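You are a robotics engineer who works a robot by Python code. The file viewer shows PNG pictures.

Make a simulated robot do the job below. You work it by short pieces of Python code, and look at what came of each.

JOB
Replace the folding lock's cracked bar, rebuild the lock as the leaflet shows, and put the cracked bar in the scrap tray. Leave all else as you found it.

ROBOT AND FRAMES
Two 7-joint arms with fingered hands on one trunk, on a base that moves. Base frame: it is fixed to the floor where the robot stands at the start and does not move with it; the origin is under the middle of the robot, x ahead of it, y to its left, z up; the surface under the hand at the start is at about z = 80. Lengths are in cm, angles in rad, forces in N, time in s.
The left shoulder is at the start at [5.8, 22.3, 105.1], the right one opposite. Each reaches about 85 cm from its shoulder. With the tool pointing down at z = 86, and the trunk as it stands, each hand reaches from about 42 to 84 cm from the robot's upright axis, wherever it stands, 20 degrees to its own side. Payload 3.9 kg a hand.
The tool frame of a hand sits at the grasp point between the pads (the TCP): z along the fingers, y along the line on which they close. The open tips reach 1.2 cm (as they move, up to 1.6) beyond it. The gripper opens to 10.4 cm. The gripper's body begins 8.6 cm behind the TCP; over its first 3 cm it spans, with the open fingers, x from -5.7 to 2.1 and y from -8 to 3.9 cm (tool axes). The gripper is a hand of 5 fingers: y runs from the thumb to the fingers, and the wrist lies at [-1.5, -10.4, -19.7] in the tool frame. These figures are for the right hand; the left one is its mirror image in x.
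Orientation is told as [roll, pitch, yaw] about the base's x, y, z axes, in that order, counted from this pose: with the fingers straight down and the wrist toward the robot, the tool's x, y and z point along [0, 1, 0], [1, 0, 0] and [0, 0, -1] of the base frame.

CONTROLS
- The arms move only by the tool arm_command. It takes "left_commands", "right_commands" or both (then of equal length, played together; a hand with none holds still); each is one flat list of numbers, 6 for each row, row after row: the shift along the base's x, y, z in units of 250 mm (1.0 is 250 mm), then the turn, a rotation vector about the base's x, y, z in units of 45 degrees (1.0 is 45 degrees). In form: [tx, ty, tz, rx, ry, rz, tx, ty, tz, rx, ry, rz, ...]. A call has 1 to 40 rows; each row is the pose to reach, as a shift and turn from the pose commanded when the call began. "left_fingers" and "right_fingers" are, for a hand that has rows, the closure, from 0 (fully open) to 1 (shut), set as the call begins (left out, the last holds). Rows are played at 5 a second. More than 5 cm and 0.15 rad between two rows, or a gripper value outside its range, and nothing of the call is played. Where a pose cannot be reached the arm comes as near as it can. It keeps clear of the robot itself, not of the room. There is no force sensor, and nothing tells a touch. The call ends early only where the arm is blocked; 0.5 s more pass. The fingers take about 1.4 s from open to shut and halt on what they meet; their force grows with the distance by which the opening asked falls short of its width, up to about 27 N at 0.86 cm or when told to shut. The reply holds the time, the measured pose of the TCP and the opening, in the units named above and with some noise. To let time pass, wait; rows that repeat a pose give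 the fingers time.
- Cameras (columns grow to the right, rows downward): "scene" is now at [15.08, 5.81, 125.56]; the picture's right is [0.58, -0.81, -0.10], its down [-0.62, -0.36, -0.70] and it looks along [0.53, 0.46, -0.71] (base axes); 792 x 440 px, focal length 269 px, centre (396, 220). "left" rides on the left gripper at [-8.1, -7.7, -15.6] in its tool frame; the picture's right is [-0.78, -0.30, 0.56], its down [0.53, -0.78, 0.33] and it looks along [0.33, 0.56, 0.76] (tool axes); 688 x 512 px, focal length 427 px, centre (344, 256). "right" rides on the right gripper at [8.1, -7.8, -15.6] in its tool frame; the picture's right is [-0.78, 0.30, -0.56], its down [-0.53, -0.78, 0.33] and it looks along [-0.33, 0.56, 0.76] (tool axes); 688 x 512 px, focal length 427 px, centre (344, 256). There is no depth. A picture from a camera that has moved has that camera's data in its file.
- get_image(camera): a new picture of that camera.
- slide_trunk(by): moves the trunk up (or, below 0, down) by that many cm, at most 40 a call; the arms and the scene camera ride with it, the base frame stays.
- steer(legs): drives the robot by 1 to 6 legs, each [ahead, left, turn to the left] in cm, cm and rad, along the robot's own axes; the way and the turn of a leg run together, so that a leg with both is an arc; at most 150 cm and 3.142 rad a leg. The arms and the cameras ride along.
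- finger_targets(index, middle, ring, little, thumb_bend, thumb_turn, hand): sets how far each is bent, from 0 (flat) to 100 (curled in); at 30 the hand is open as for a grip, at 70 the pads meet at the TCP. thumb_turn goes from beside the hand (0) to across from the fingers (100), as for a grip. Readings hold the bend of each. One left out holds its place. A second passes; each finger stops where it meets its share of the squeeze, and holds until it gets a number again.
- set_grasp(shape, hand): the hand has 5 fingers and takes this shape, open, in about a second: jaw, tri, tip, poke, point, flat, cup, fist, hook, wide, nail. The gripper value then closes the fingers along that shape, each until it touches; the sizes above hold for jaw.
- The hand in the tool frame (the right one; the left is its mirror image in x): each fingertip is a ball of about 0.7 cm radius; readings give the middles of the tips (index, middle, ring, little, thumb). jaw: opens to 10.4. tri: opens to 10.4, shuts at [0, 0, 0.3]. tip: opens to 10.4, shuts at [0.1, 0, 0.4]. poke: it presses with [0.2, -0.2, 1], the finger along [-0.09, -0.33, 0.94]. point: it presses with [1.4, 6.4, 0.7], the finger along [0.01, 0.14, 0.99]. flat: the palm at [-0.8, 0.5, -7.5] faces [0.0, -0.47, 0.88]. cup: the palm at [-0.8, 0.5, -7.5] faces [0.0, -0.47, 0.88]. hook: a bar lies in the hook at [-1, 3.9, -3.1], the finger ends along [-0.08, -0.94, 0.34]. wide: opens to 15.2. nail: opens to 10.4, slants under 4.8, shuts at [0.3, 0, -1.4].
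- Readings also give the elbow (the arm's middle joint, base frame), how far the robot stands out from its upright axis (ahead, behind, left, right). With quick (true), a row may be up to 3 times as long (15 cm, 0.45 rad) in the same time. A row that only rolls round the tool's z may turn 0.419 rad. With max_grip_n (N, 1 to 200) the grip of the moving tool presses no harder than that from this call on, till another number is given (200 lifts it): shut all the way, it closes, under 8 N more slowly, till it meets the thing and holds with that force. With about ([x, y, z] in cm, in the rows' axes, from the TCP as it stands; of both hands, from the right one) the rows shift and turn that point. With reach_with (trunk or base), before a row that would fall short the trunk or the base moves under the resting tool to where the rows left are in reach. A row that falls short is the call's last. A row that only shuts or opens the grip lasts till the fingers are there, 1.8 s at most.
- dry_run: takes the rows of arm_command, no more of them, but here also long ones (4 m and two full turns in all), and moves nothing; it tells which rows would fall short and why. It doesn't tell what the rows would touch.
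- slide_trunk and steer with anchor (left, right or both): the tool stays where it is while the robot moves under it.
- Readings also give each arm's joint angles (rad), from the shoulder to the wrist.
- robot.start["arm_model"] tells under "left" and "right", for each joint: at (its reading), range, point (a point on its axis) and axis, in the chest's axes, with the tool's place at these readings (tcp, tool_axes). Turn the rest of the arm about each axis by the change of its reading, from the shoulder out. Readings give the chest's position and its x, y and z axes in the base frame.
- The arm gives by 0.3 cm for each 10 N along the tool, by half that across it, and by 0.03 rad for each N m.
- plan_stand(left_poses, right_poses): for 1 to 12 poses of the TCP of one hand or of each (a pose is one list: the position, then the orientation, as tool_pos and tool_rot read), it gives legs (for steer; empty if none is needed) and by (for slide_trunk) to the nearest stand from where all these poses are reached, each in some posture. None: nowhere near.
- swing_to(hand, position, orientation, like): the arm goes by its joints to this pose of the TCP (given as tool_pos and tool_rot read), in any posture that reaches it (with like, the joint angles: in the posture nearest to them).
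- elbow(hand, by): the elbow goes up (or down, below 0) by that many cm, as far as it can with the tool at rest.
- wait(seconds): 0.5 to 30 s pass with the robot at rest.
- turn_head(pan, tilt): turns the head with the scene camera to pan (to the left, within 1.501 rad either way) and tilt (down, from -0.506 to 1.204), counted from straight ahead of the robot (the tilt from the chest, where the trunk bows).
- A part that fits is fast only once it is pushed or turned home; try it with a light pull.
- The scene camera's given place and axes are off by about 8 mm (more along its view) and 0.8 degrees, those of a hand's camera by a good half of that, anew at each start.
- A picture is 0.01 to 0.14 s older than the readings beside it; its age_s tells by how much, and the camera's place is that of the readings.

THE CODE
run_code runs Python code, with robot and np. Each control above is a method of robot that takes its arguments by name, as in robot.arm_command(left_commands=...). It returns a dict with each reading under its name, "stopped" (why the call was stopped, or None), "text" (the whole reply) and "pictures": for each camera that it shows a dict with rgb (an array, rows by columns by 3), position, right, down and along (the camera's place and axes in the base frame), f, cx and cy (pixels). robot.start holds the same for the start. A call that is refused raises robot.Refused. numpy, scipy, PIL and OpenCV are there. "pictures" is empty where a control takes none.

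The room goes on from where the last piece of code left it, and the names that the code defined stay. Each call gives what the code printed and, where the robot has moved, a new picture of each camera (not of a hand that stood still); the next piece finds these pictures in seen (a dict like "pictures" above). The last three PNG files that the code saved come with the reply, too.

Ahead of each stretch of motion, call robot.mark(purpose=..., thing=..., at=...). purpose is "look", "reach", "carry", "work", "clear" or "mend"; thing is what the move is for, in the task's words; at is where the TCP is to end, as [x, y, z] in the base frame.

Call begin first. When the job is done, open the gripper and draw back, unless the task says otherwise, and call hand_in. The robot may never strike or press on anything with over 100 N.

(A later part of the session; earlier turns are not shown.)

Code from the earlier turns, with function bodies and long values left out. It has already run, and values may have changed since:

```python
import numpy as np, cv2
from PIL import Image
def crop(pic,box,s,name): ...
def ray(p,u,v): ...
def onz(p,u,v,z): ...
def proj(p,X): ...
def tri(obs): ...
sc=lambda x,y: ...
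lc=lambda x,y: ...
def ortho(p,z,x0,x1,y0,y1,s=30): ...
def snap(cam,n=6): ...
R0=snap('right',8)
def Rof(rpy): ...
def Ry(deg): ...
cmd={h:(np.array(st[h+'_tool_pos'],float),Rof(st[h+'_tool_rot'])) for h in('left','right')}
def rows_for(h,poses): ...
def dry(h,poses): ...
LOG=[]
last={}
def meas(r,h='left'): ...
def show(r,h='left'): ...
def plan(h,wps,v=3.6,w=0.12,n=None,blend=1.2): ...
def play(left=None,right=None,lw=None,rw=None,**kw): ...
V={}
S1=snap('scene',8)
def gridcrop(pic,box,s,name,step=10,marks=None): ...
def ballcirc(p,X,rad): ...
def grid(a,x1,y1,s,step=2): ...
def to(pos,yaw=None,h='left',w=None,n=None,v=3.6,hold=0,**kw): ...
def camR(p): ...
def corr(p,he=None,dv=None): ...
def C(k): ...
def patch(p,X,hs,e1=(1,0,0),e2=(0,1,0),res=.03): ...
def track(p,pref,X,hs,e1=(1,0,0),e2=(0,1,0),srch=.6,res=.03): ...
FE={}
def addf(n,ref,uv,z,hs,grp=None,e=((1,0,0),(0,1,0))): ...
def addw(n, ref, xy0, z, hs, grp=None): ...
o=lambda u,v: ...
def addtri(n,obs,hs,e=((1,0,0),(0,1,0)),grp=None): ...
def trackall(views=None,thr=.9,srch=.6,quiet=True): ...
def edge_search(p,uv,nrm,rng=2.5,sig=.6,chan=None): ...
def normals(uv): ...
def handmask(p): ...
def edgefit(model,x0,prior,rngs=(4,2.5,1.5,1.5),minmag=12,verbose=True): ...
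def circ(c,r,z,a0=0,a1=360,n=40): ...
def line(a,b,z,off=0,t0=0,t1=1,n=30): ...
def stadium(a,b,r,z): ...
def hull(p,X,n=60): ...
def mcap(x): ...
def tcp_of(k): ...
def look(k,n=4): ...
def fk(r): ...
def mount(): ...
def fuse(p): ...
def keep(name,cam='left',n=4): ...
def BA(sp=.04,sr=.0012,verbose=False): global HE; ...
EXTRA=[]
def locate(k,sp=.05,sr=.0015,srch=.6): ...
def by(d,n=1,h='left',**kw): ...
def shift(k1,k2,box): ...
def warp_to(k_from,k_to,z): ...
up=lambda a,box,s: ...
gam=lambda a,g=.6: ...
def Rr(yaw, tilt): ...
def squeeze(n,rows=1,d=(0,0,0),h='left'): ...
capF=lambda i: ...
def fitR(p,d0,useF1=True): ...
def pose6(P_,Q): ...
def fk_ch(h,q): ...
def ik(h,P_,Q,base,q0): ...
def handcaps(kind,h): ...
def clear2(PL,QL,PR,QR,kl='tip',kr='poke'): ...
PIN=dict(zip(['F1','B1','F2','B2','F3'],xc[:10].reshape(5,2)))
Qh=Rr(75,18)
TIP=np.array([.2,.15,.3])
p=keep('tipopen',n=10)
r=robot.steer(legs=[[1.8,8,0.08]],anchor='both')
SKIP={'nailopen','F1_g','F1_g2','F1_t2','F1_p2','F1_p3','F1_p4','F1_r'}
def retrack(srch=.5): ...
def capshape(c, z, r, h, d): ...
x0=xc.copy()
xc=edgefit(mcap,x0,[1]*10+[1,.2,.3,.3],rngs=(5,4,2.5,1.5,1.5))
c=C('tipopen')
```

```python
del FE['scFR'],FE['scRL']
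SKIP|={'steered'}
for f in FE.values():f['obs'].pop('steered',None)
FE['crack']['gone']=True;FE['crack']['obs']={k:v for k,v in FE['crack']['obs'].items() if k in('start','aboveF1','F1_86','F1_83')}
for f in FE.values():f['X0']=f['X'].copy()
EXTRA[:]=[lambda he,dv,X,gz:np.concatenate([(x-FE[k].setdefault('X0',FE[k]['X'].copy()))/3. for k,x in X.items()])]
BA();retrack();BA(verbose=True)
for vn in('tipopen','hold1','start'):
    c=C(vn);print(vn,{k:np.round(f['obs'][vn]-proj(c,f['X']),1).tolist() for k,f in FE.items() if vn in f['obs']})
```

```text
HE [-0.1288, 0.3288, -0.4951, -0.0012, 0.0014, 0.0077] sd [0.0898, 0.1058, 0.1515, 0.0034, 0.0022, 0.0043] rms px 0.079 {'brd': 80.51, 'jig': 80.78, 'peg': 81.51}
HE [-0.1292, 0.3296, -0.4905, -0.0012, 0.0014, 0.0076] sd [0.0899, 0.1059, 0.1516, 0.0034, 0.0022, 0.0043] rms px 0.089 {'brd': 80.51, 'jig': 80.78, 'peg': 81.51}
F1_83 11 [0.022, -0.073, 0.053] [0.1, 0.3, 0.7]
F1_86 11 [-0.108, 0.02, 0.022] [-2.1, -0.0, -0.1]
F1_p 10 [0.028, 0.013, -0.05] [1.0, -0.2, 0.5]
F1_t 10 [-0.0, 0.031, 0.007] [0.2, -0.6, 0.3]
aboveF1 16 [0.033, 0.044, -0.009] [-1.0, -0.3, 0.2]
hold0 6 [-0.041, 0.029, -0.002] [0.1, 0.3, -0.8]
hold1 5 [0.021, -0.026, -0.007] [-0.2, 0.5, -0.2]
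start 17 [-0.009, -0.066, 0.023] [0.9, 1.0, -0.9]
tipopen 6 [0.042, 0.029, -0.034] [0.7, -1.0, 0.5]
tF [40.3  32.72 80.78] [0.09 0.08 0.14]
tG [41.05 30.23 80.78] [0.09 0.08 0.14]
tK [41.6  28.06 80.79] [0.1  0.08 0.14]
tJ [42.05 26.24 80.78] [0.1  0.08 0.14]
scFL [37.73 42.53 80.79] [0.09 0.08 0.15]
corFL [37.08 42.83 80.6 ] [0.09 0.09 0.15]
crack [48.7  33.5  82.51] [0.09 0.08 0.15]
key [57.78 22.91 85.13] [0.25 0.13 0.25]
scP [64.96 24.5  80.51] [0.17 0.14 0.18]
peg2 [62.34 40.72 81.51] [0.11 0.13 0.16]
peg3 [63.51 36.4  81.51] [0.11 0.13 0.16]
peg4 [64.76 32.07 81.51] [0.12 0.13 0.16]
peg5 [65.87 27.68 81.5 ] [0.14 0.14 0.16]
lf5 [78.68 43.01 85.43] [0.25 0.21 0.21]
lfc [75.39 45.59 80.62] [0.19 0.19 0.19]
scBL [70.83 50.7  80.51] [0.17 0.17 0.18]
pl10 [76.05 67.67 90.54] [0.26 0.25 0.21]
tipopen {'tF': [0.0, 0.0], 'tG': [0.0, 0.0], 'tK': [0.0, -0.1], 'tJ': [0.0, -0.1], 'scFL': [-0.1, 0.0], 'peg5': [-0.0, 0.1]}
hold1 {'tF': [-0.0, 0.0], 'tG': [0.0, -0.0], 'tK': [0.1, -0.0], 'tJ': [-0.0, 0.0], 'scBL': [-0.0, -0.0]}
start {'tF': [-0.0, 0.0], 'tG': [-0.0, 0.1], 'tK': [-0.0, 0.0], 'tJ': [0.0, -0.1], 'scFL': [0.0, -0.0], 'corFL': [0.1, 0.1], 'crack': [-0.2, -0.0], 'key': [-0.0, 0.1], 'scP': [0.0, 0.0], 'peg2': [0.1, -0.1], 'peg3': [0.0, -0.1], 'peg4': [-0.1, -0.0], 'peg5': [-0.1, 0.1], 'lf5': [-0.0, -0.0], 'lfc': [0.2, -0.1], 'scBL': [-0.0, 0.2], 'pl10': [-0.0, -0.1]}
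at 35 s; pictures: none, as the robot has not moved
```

```python
CS={k:C(k) for k in('start','aboveF1','F1_86','F1_83')}
CAPUV=[proj(V['aboveF1'],[*o(*uv),80.5]) for uv in[(363,815),(367,373),(596,750),(602,306),(832,685)]]
def fitcaps():
    global xc,CS,PIN,ZR
    CS={k:C(k) for k in('start','aboveF1','F1_86','F1_83')}
    z=FE['crack']['X'][2]+.65
    x0=np.r_[np.concatenate([onz(CS['aboveF1'],*uv,z+.47)[:2] for uv in CAPUV]),z,.8,1.,.15]
    xc=edgefit(mcap,x0,[1]*10+[1,.2,.3,.3],rngs=(3,2.5,1.5,1.5));PIN=dict(zip(['F1','B1','F2','B2','F3'],xc[:10].reshape(5,2)));ZR=xc[10]
fitcaps()
c=C('tipopen');gridcrop(c,(330,50,560,350),3,'a.png',20,marks=[(hull(c,capF(i)),(0,255,255)) for i in(0,2,4)])
cmd['right']=(cmd['right'][0],cmd['right'][1])
GT=np.array([-.1,0,.35]);Qc=Rr(-30,4)
Pc=np.r_[PIN['F1'],ZR+.65]-Qc@GT;Ph=np.r_[48.4,37.1,ZR+.7]-Qh@TIP
print(Pc,Ph,clear2(Pc,Qc,Ph,Qh))
lp=plan('left',[(Pc+[0.1,0.1,1.9],Qc)],n=7);rp=plan('right',[(Ph+[0,0,1.5],Qh)],n=7)
print(dry('right',rp+[(Ph-[0,0,2],Qh)]),dry('left',lp))
```

```text
fit [41.298, 37.138, 54.356, 36.879, 43.164, 30.156, 56.233, 29.906, 45.038, 23.167, 83.142, 0.799, 0.874, 0.134] sd [0.004, 0.004, 0.01, 0.005, 0.005, 0.002, 0.011, 0.003, 0.006, 0.003, 0.009, 0.001, 0.017, 0.019] n 1109 mad px 0.12
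[41.33 37.24 84.14] [48.53 36.82 84.08] 0.590382459337116
every row is in reach
right fingertips at the last pose, as now bent (base frame): [[48.1, 37.1, 81.9], [48.8, 34.8, 86.5], [50.2, 33.9, 87.3], [51.2, 33.2, 87.8], [47.4, 35.5, 86.0]] every row is in reach
left fingertips at the last pose, as now bent (base frame): [[46.2, 34.2, 86.3], [41.0, 38.3, 90.9], [41.5, 39.8, 91.6], [41.9, 40.9, 92.3], [36.1, 40.0, 85.6]]
at 35 s; pictures: scene, a.png
```

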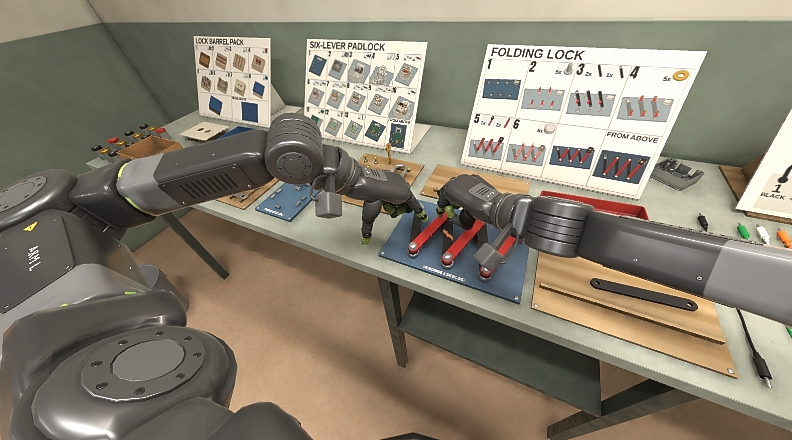

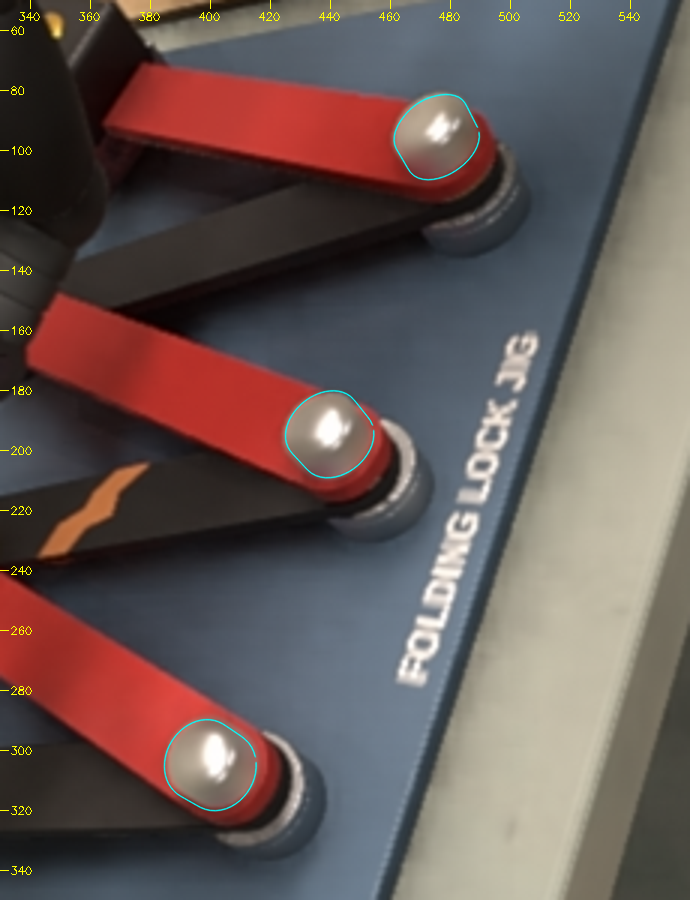

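```python
robot.mark(purpose='reach',thing='cap on the front pin of the first red bar, with the right finger holding the bar',at=list(Pc))
r=play(left=lp,right=rp,lw=2.8)
P_,Q_=look('F1_a');RH=snap('right',6);print(r['right_joint angles'],r['left_fingertips'])
c=C('F1_a');Pr,Qr=meas(r,'right');tp=Pr+Qr@TIP
gridcrop(c,(230,160,430,420),4.5,'a.png',marks=[(hull(c,capF(0)),(0,255,255)),(ballcirc(c,tp,.7),(255,0,255))]+[(ballcirc(c,P_+Q_@np.array(r['left_fingertips'][i]),.7),(255,255,0)) for i in(0,4)])
```

```text
t 37.1 stopped None pos [41.37 37.19 86.07] err [-0.06 -0.15  0.03] rot [-0.005, -0.07, -0.519] w 2.9 tips [-0.04, 1.95, 0.23] [0.01, -1.99, 0.24] chest [3.3, 8.43, 105.56]
t 37.1 stopped None pos [48.31 36.76 85.75] err [-0.22 -0.06  0.17] rot [0.003, -0.311, 1.313] w 0.03 tips [0.29, 0.13, 0.29] [0.71, -0.29, -4.12] chest [3.3, 8.43, 105.56]
F1_a feat 6 rms 0.09 tcp [41.16 37.15 86.14] rpy [-0.0066, -0.0713, -0.5192] err [-0.27 -0.18  0.1 ]
[2.187, -0.194, -2.271, 1.422, -2.128, -0.003, -1.901] [[-0.04, 1.95, 0.23], [0.91, -0.38, -4.6], [2.45, -0.68, -5.49], [3.72, -0.77, -6.22], [0.01, -1.99, 0.24]]
at 37 s; pictures: scene, right, left, a.png
```

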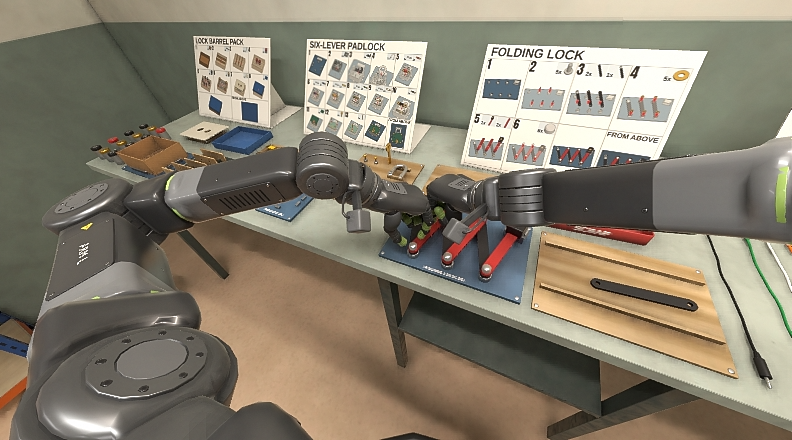

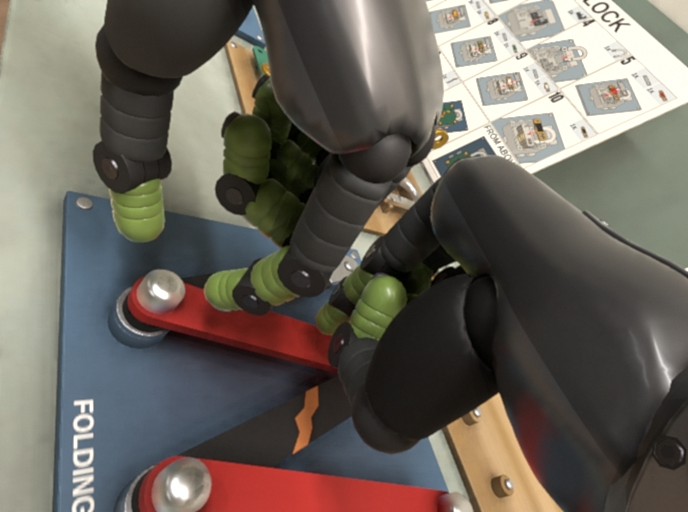

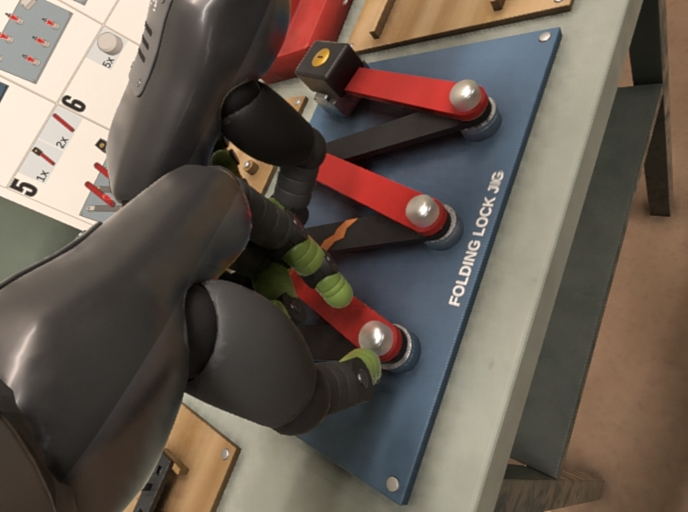

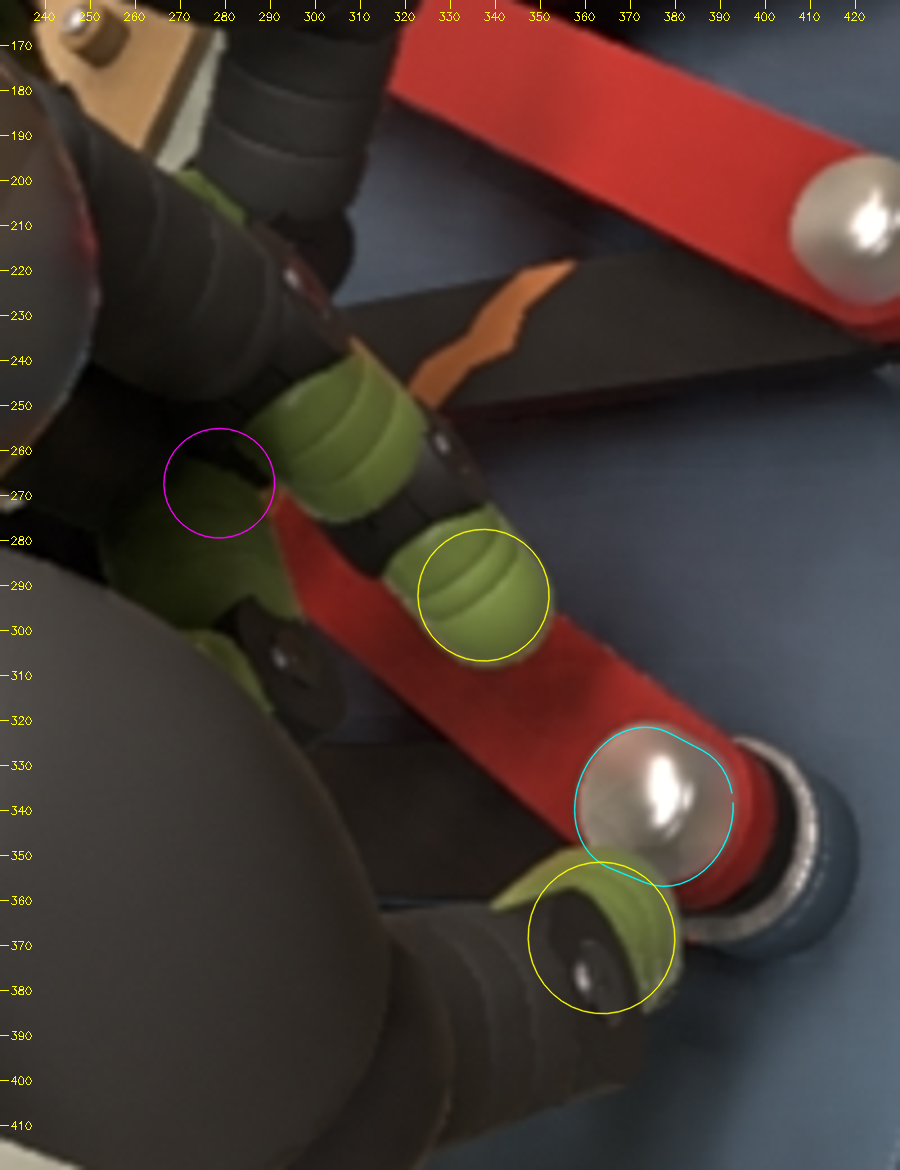

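```python
ERR=P_-cmd['left'][0]
GT=np.array([-.02,0,.24])
Pc=np.r_[PIN['F1'],ZR+.66]-Qc@GT
robot.mark(purpose='work',thing='first red bar: hold it down while its caps are pulled',at=list(Ph))
r=play(left=plan('left',[(Pc-ERR+[0,0,-.03],Qc)],n=5),right=plan('right',[(cmd['right'][0]+[0.1,.15,-1.66-.9],Qh)],n=5))
P_,Q_=look('F1_b');RH=snap('right',6);print(r['right_joint angles'],r['right_bend'],'target',Pc)
c=C('F1_b')
gridcrop(c,(270,230,430,400),5,'a.png',marks=[(hull(c,capF(0)),(0,255,255))])
Image.fromarray(gam(up(RH['rgb'],(80,150,420,400),3.5),.75)).save('b.png')
```

```text
t 38.5 stopped None pos [41.1  37.1  84.13] err [-0.46 -0.25  0.22] rot [-0.003, -0.075, -0.517] w 3.0 tips [-0.15, 2.05, 0.49] [0.05, -2.21, 0.25] chest [3.23, 8.29, 105.73]
t 38.5 stopped None pos [48.37 37.01 83.99] err [-0.26  0.04  0.97] rot [0.005, -0.324, 1.314] w 0.03 tips [0.22, 0.0, 0.3] [0.71, -0.29, -4.12] chest [3.23, 8.29, 105.73]
F1_b feat 5 rms 0.04 tcp [41.08 37.05 84.14] rpy [-0.0028, -0.0751, -0.518] err [-0.48 -0.29  0.23]
[2.101, -0.175, -2.232, 1.4, -2.173, 0.033, -1.941] [71.0, 93.0, 95.0, 96.0, 100.0, 100.0] target [41.29 37.16 84.04]
at 39 s; pictures: scene, right, left, a.png, b.png
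```

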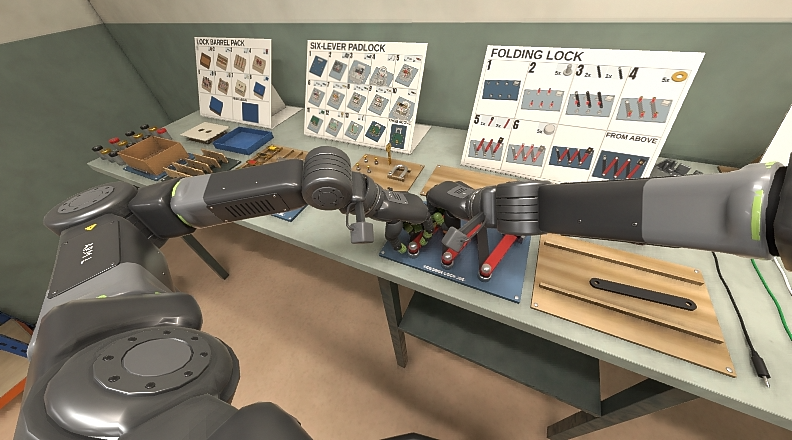

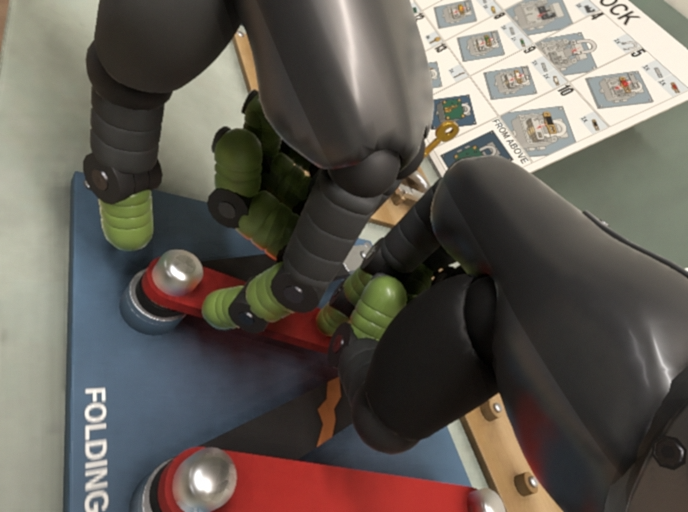

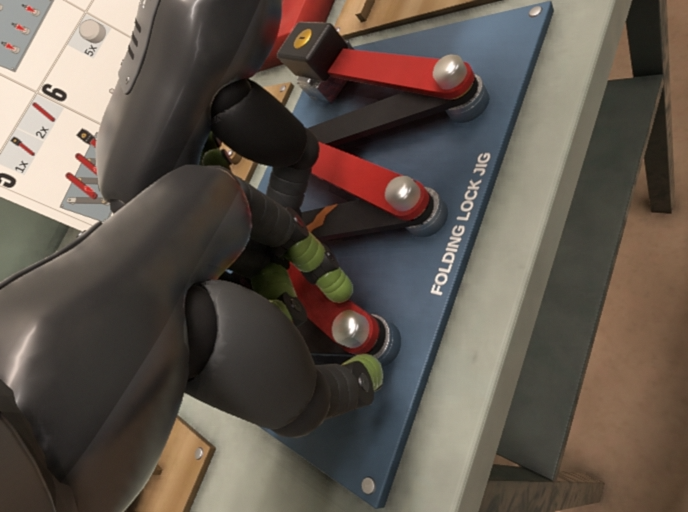

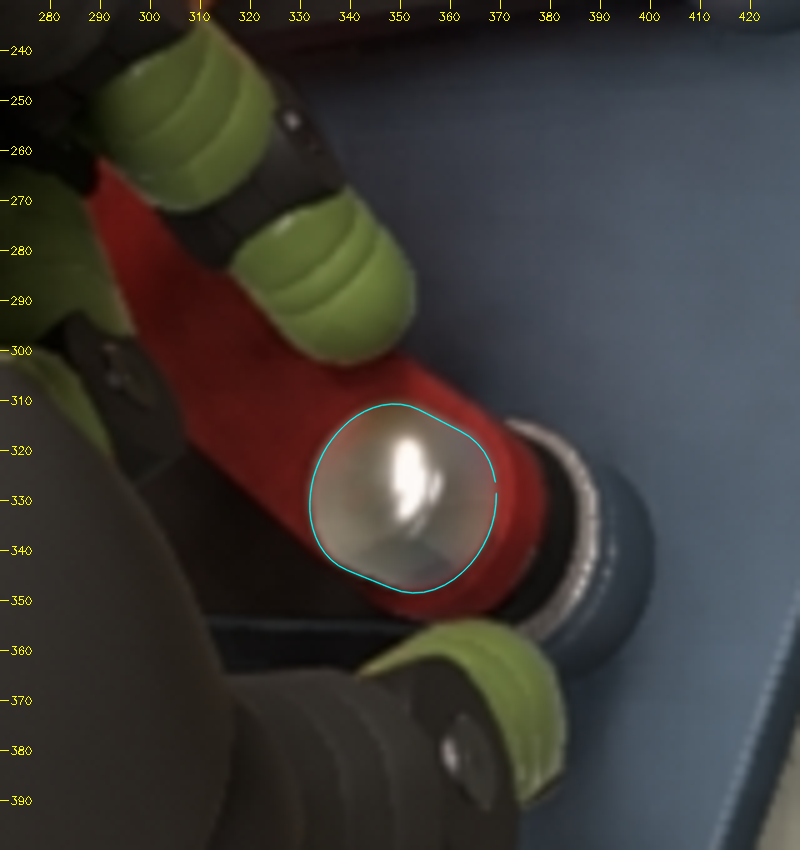

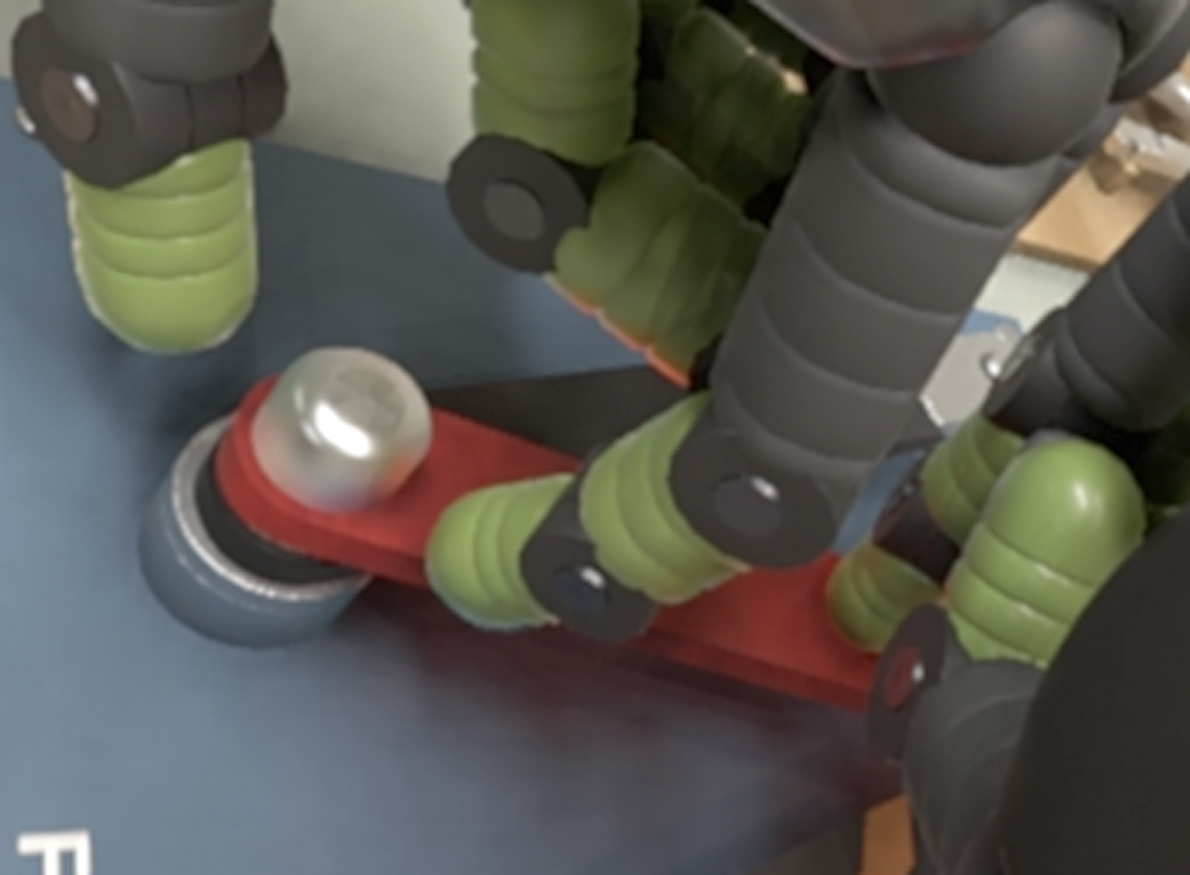

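```python
robot.mark(purpose='work',thing='cap on the front pin of the first red bar: pull it off',at=list(Pc+[0,0,1.5]))
lp=plan('left',[(cmd['left'][0]+[.22,.13,-.12],Qc)],n=1)
r=play(left=lp*5,right=plan('right',[(cmd['right'][0]+[0,0,-.45],Qh)],n=3),lw=0,max_grip_n=25)
P_,Q_=look('F1_c',n=1);RH1=snap('right',1);print(r['right_bend'])
r=by([0,0,.9],n=3);show(r,'right')
P_,Q_=look('F1_d',n=2);RH2=snap('right',2);print(r['right_bend'])
Image.fromarray(gam(np.vstack([up(q['rgb'],(90,190,390,370),3.7) for q in(RH1,RH2)]),.75)).save('b.png')
Image.fromarray(np.hstack([up(V[k]['rgb'],(290,260,420,400),5) for k in('F1_c','F1_d')])).save('a.png')
```

```text
t 40.1 stopped None pos [41.32 37.04 84.24] err [-0.46 -0.44  0.45] rot [-0.003, -0.081, -0.522] w 1.48 tips [-0.11, 2.05, 0.5] [-0.08, -1.63, 0.36] chest [3.2, 8.32, 105.73]
t 40.1 stopped None pos [48.35 37.   84.  ] err [-0.28  0.03  1.43] rot [0.001, -0.327, 1.31] w 0.03 tips [0.2, 0.1, 0.21] [0.71, -0.29, -4.12] chest [3.2, 8.32, 105.73]
F1_c feat 6 rms 0.05 tcp [41.22 37.08 84.25] rpy [-0.004, -0.0823, -0.5216] err [-0.56 -0.4   0.46]
[71.0, 93.0, 95.0, 96.0, 100.0, 100.0]
t 42.5 stopped None pos [41.33 37.1  84.98] err [-0.45 -0.38  0.29] rot [-0.005, -0.074, -0.519] w 0.02 tips [-0.15, 0.35, 0.33] [0.77, -0.67, 0.02] chest [3.24, 8.16, 105.65]
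t 42.5 stopped None pos [48.44 37.07 84.04] err [-0.19  0.1   1.47] rot [0.0, -0.326, 1.309] w 0.03 tips [0.27, -0.01, 0.29] [0.71, -0.29, -4.12] chest [3.24, 8.16, 105.65]
F1_d feat 7 rms 0.09 tcp [41.4  37.17 85.03] rpy [-0.0043, -0.0743, -0.519] err [-0.38 -0.3   0.35]
[72.0, 92.0, 95.0, 96.0, 100.0, 100.0]
at 43 s; pictures: scene, left, b.png, a.png
```

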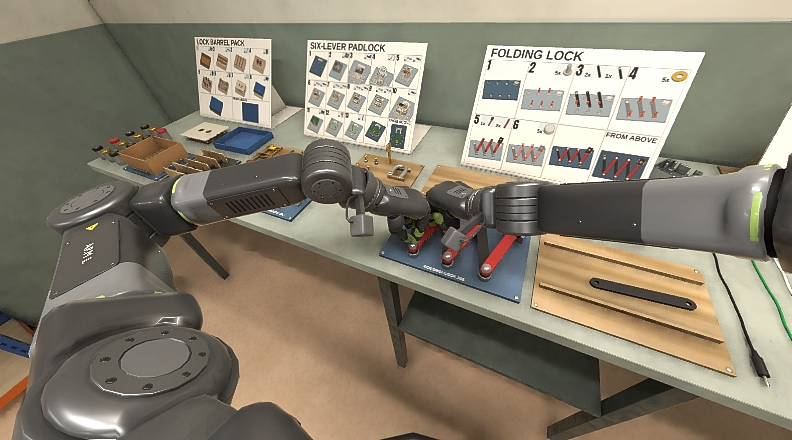

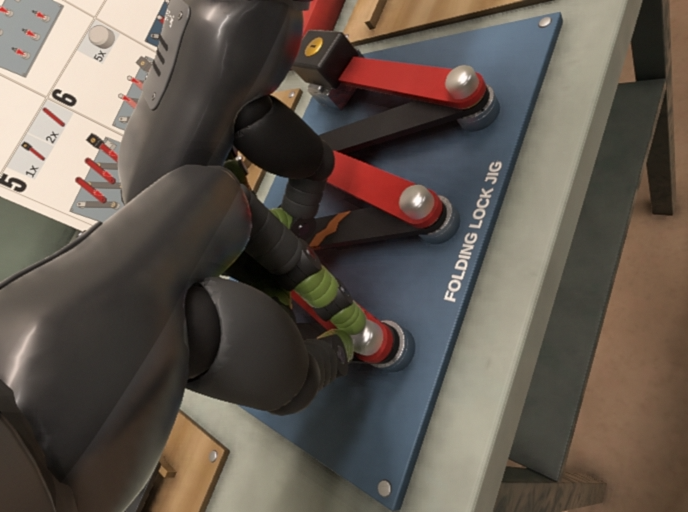

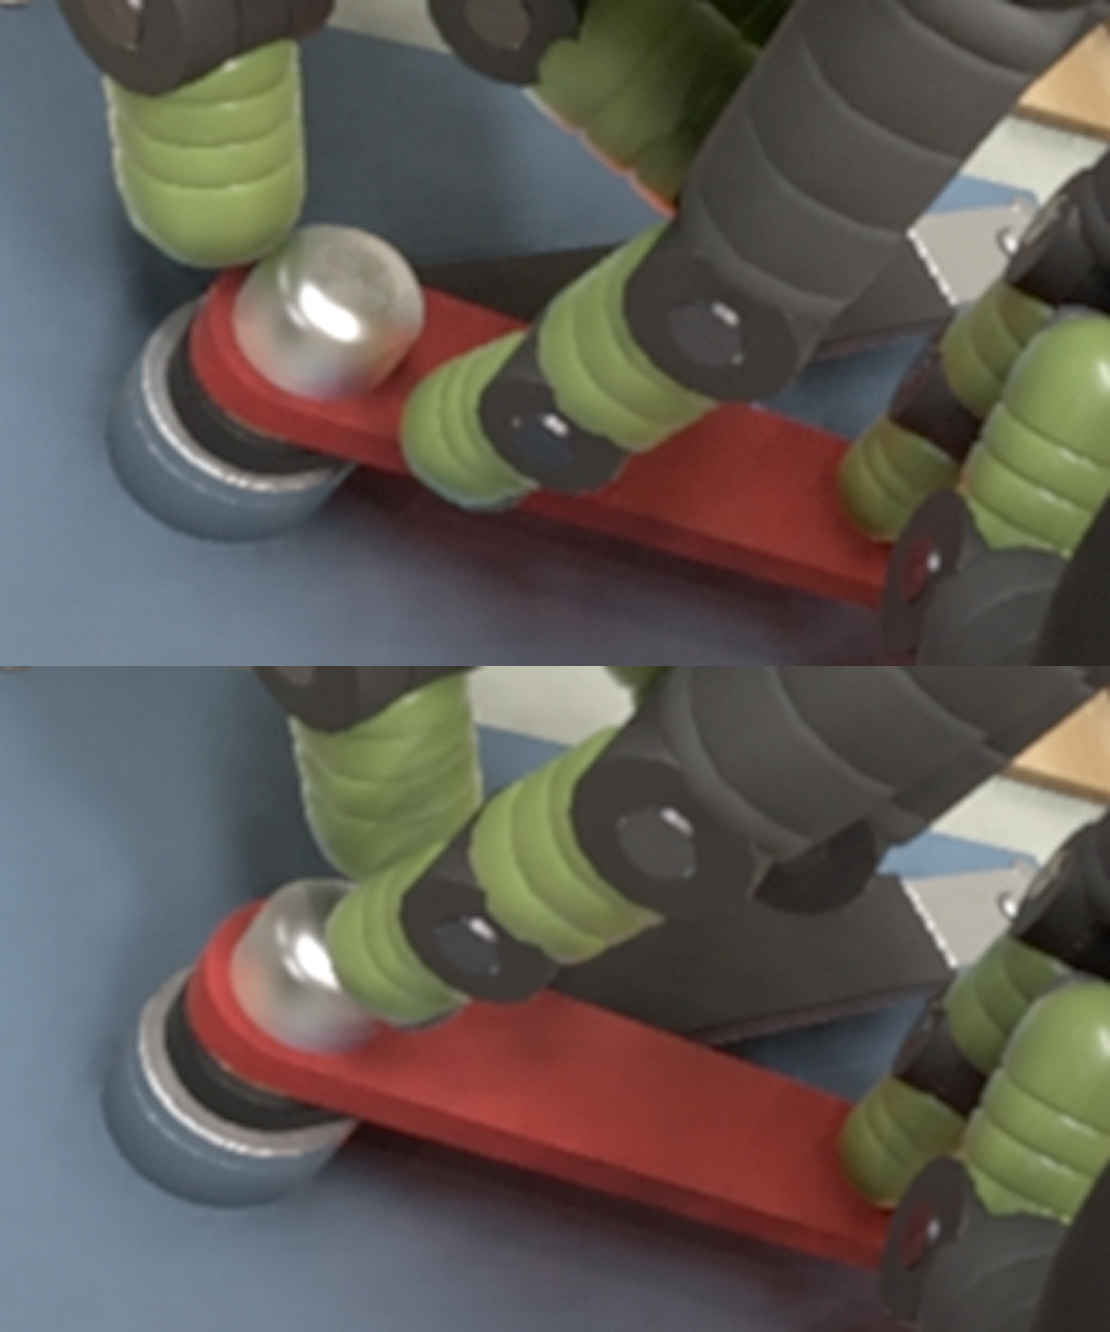

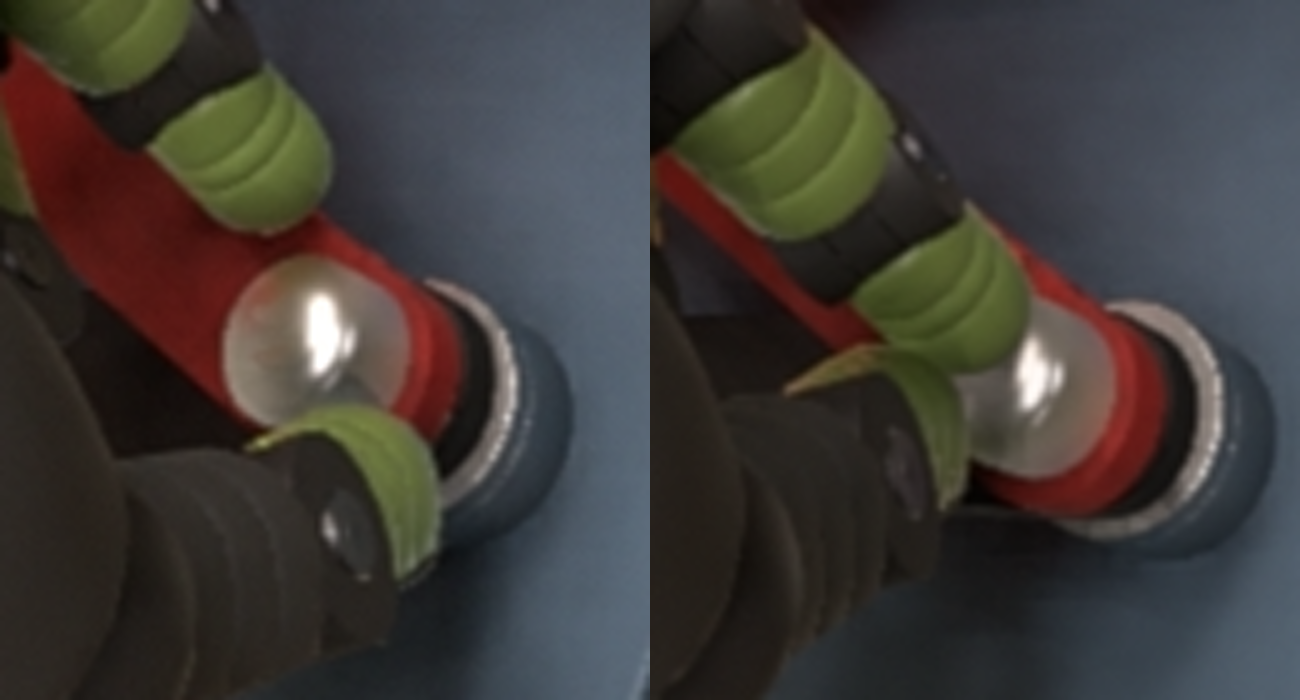

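```python
robot.mark(purpose='mend',thing='cap on the front pin of the first red bar: grip it anew',at=[41.3,37.16,84.33])
RH3=snap('right',4)
r=by([0,0,0],n=3,w=2.5)
P_,Q_=look('F1_e',n=4);RH4=snap('right',4);print(r['left_fingertips'])
Image.fromarray(gam(np.vstack([np.hstack([up(q['rgb'],(110,220,240,350),5) for q in qs]) for qs in((RH,RH2),(RH3,RH4))]),.75)).save('b.png')
c=C('F1_e');gridcrop(c,(270,230,430,400),5,'a.png',marks=[(hull(c,capF(0)),(0,255,255))])
```

```text
t 44.1 stopped None pos [41.53 37.21 84.98] err [-0.25 -0.27  0.29] rot [-0.003, -0.071, -0.518] w 2.15 tips [-0.1, 1.45, 0.47] [0.03, -2.09, 0.29] chest [3.27, 8.16, 105.64]
F1_e feat 7 rms 0.09 tcp [41.43 37.17 84.95] rpy [-0.0036, -0.0712, -0.5188] err [-0.35 -0.3   0.26]
[[-0.1, 1.45, 0.47], [0.79, -0.24, -4.52], [2.46, -0.72, -5.55], [3.69, -0.78, -6.19], [0.03, -2.09, 0.29]]
at 44 s; pictures: scene, left, b.png, a.png
```

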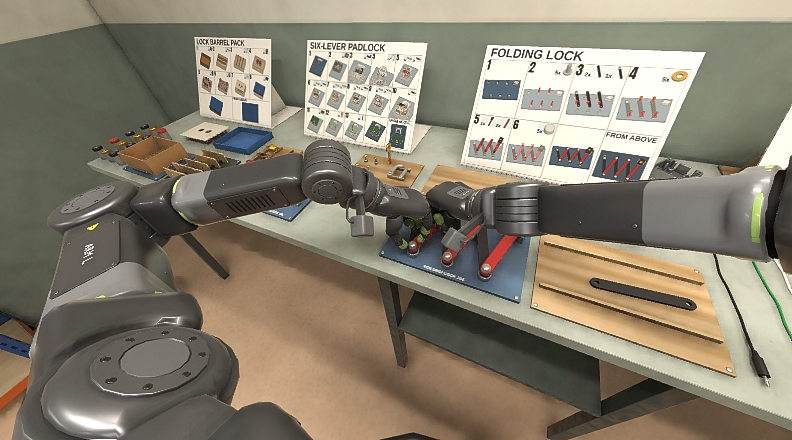

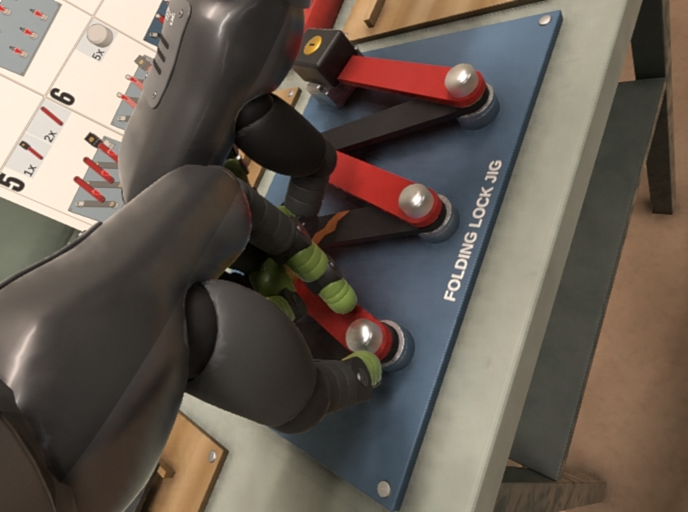

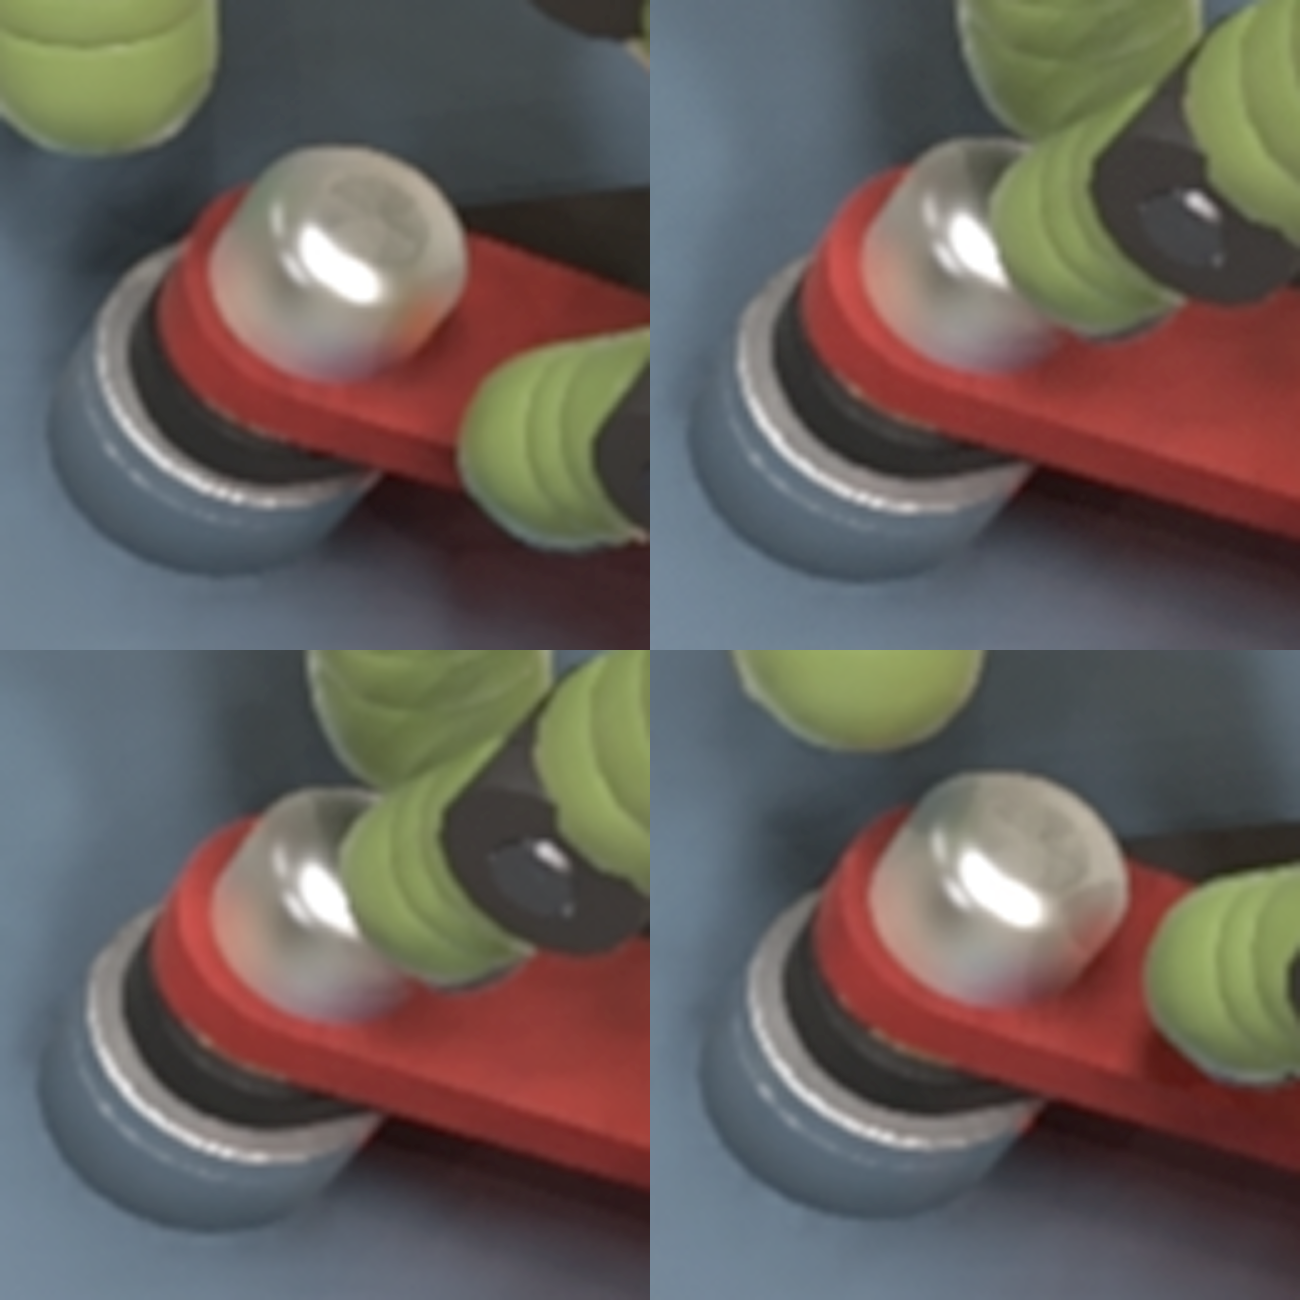

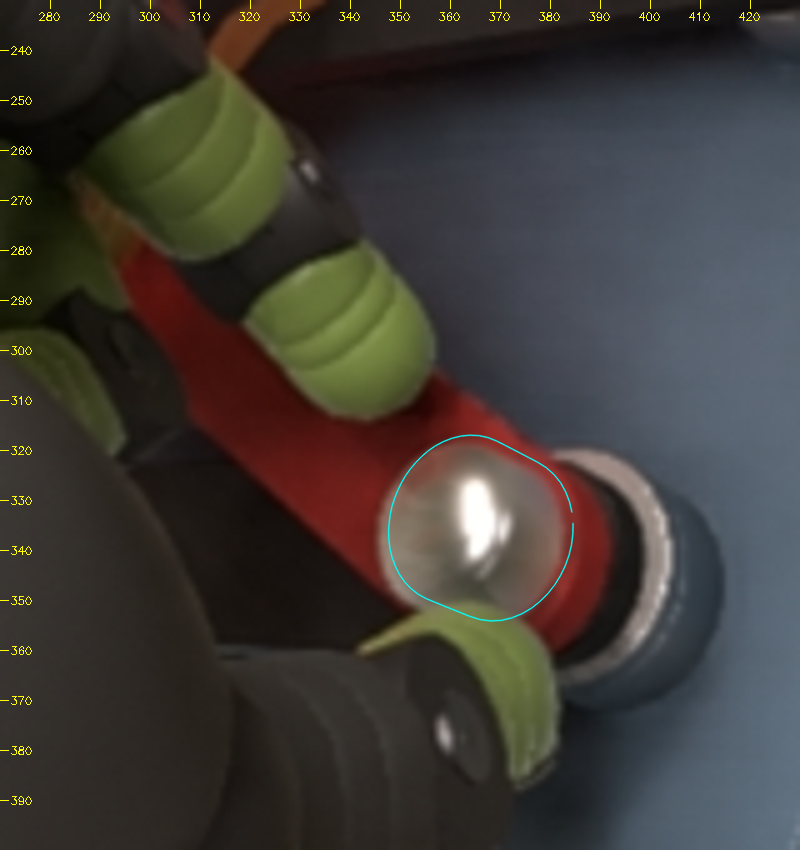

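```python
ERR=P_-cmd['left'][0]
Qc=Rr(-30,7);tg=np.r_[PIN['F1']+[0,.08],0]-Qc@np.array([-.04,-.05,.35]);tg[2]=84.3
r=play(left=[(cmd['left'][0],cmd['left'][1])]+plan('left',[(tg-ERR,Qc)],n=3),lw=2.8)
P_,Q_=look('F1_f',n=2);print(tg,r['left_fingertips'])
c=C('F1_f');gridcrop(c,(270,230,430,400),5,'a.png',marks=[(hull(c,capF(0)),(0,255,255))])
RH=snap('right',4);Image.fromarray(gam(up(RH['rgb'],(90,190,390,370),3.7),.75)).save('b.png')
```

```text
t 45.5 stopped None pos [41.32 37.31 84.19] err [-0.35 -0.24  0.15] rot [-0.006, -0.125, -0.519] w 2.62 tips [-0.1, 1.63, 0.31] [0.0, -2.16, 0.31] chest [3.25, 8.16, 105.64]
F1_f feat 6 rms 0.06 tcp [41.32 37.3  84.19] rpy [-0.0064, -0.1221, -0.5191] err [-0.35 -0.25  0.15]
[41.32 37.25 84.3 ] [[-0.1, 1.63, 0.31], [0.79, -0.24, -4.52], [2.46, -0.72, -5.55], [3.69, -0.78, -6.19], [0.0, -2.16, 0.31]]
at 46 s; pictures: scene, left, a.png, b.png
```

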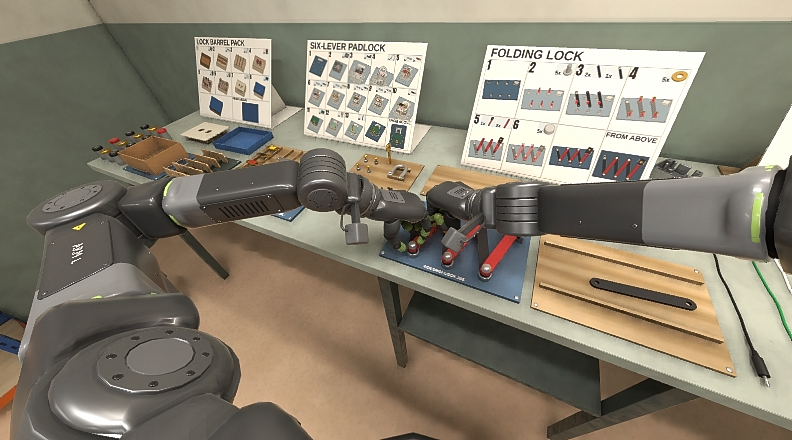

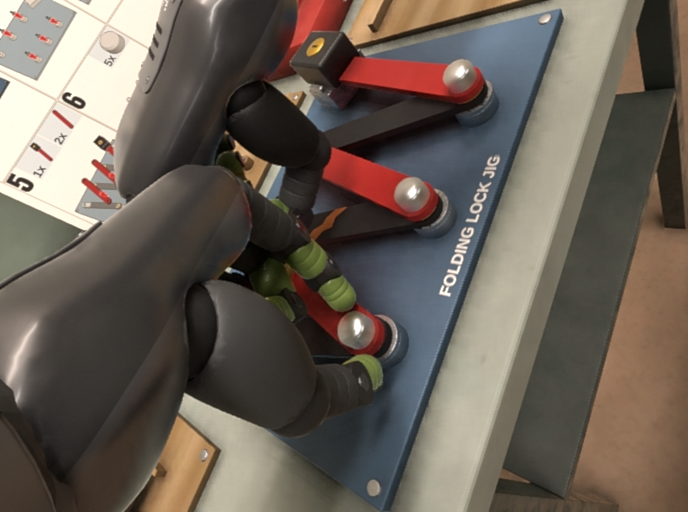

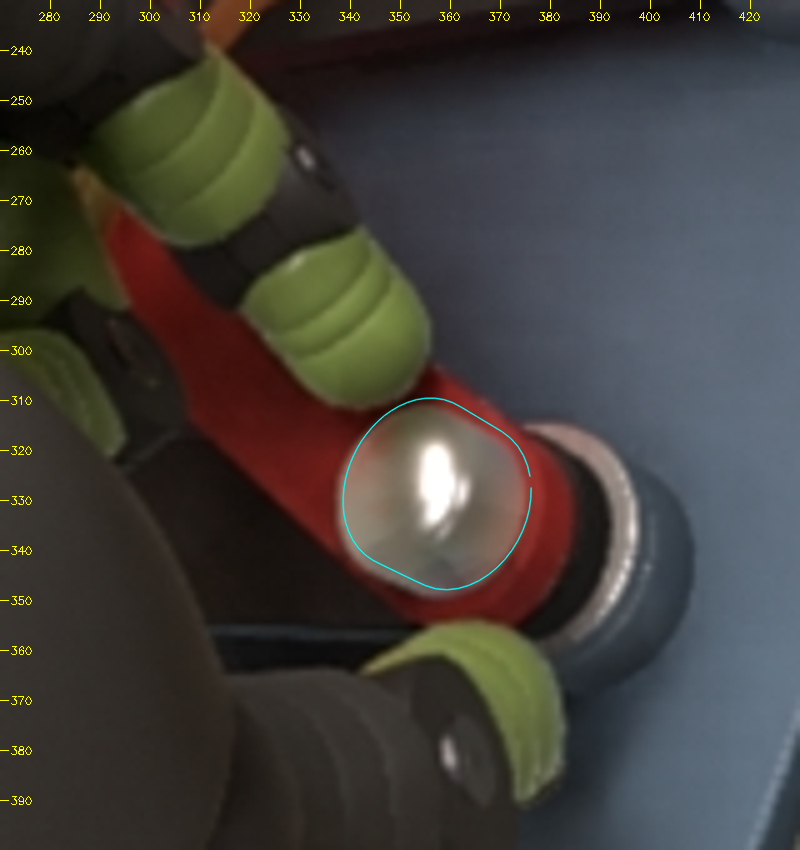

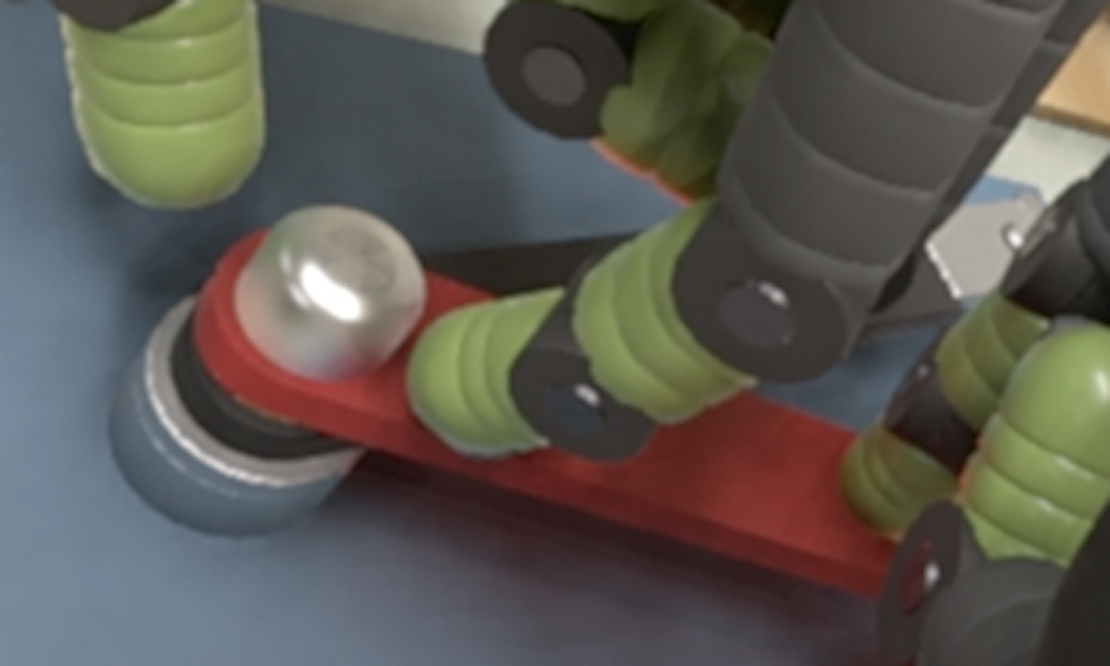

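```python
robot.mark(purpose='work',thing='cap on the front pin of the first red bar: pull it off',at=[41.3,37.25,86])
r=play(left=[cmd['left']]*4,lw=0,max_grip_n=25)
P_,Q_=look('F1_h',n=1);print(r['left_fingertips'],r['left_bend'])
c=C('F1_h');gridcrop(c,(270,230,430,400),5,'a.png',marks=[(hull(c,capF(0)),(0,255,255))])
RH=snap('right',1);Image.fromarray(gam(up(RH['rgb'],(90,190,390,370),3.7),.75)).save('b.png')
```

```text
t 47.5 stopped None pos [41.43 37.32 84.64] err [-0.24 -0.23  0.6 ] rot [-0.004, -0.126, -0.519] w 0.63 tips [-0.29, 0.53, 0.3] [0.12, -0.87, 0.13] chest [3.21, 8.11, 105.65]
F1_h feat 6 rms 0.07 tcp [41.37 37.28 84.6 ] rpy [-0.0036, -0.1271, -0.519] err [-0.31 -0.27  0.56]
[[-0.29, 0.53, 0.3], [0.74, -0.31, -5.05], [2.42, -0.72, -6.0], [3.73, -0.77, -6.59], [0.12, -0.87, 0.13]] [71.0, 95.0, 98.0, 99.0, 66.0, 100.0]
at 47 s; pictures: scene, left, a.png, b.png
```

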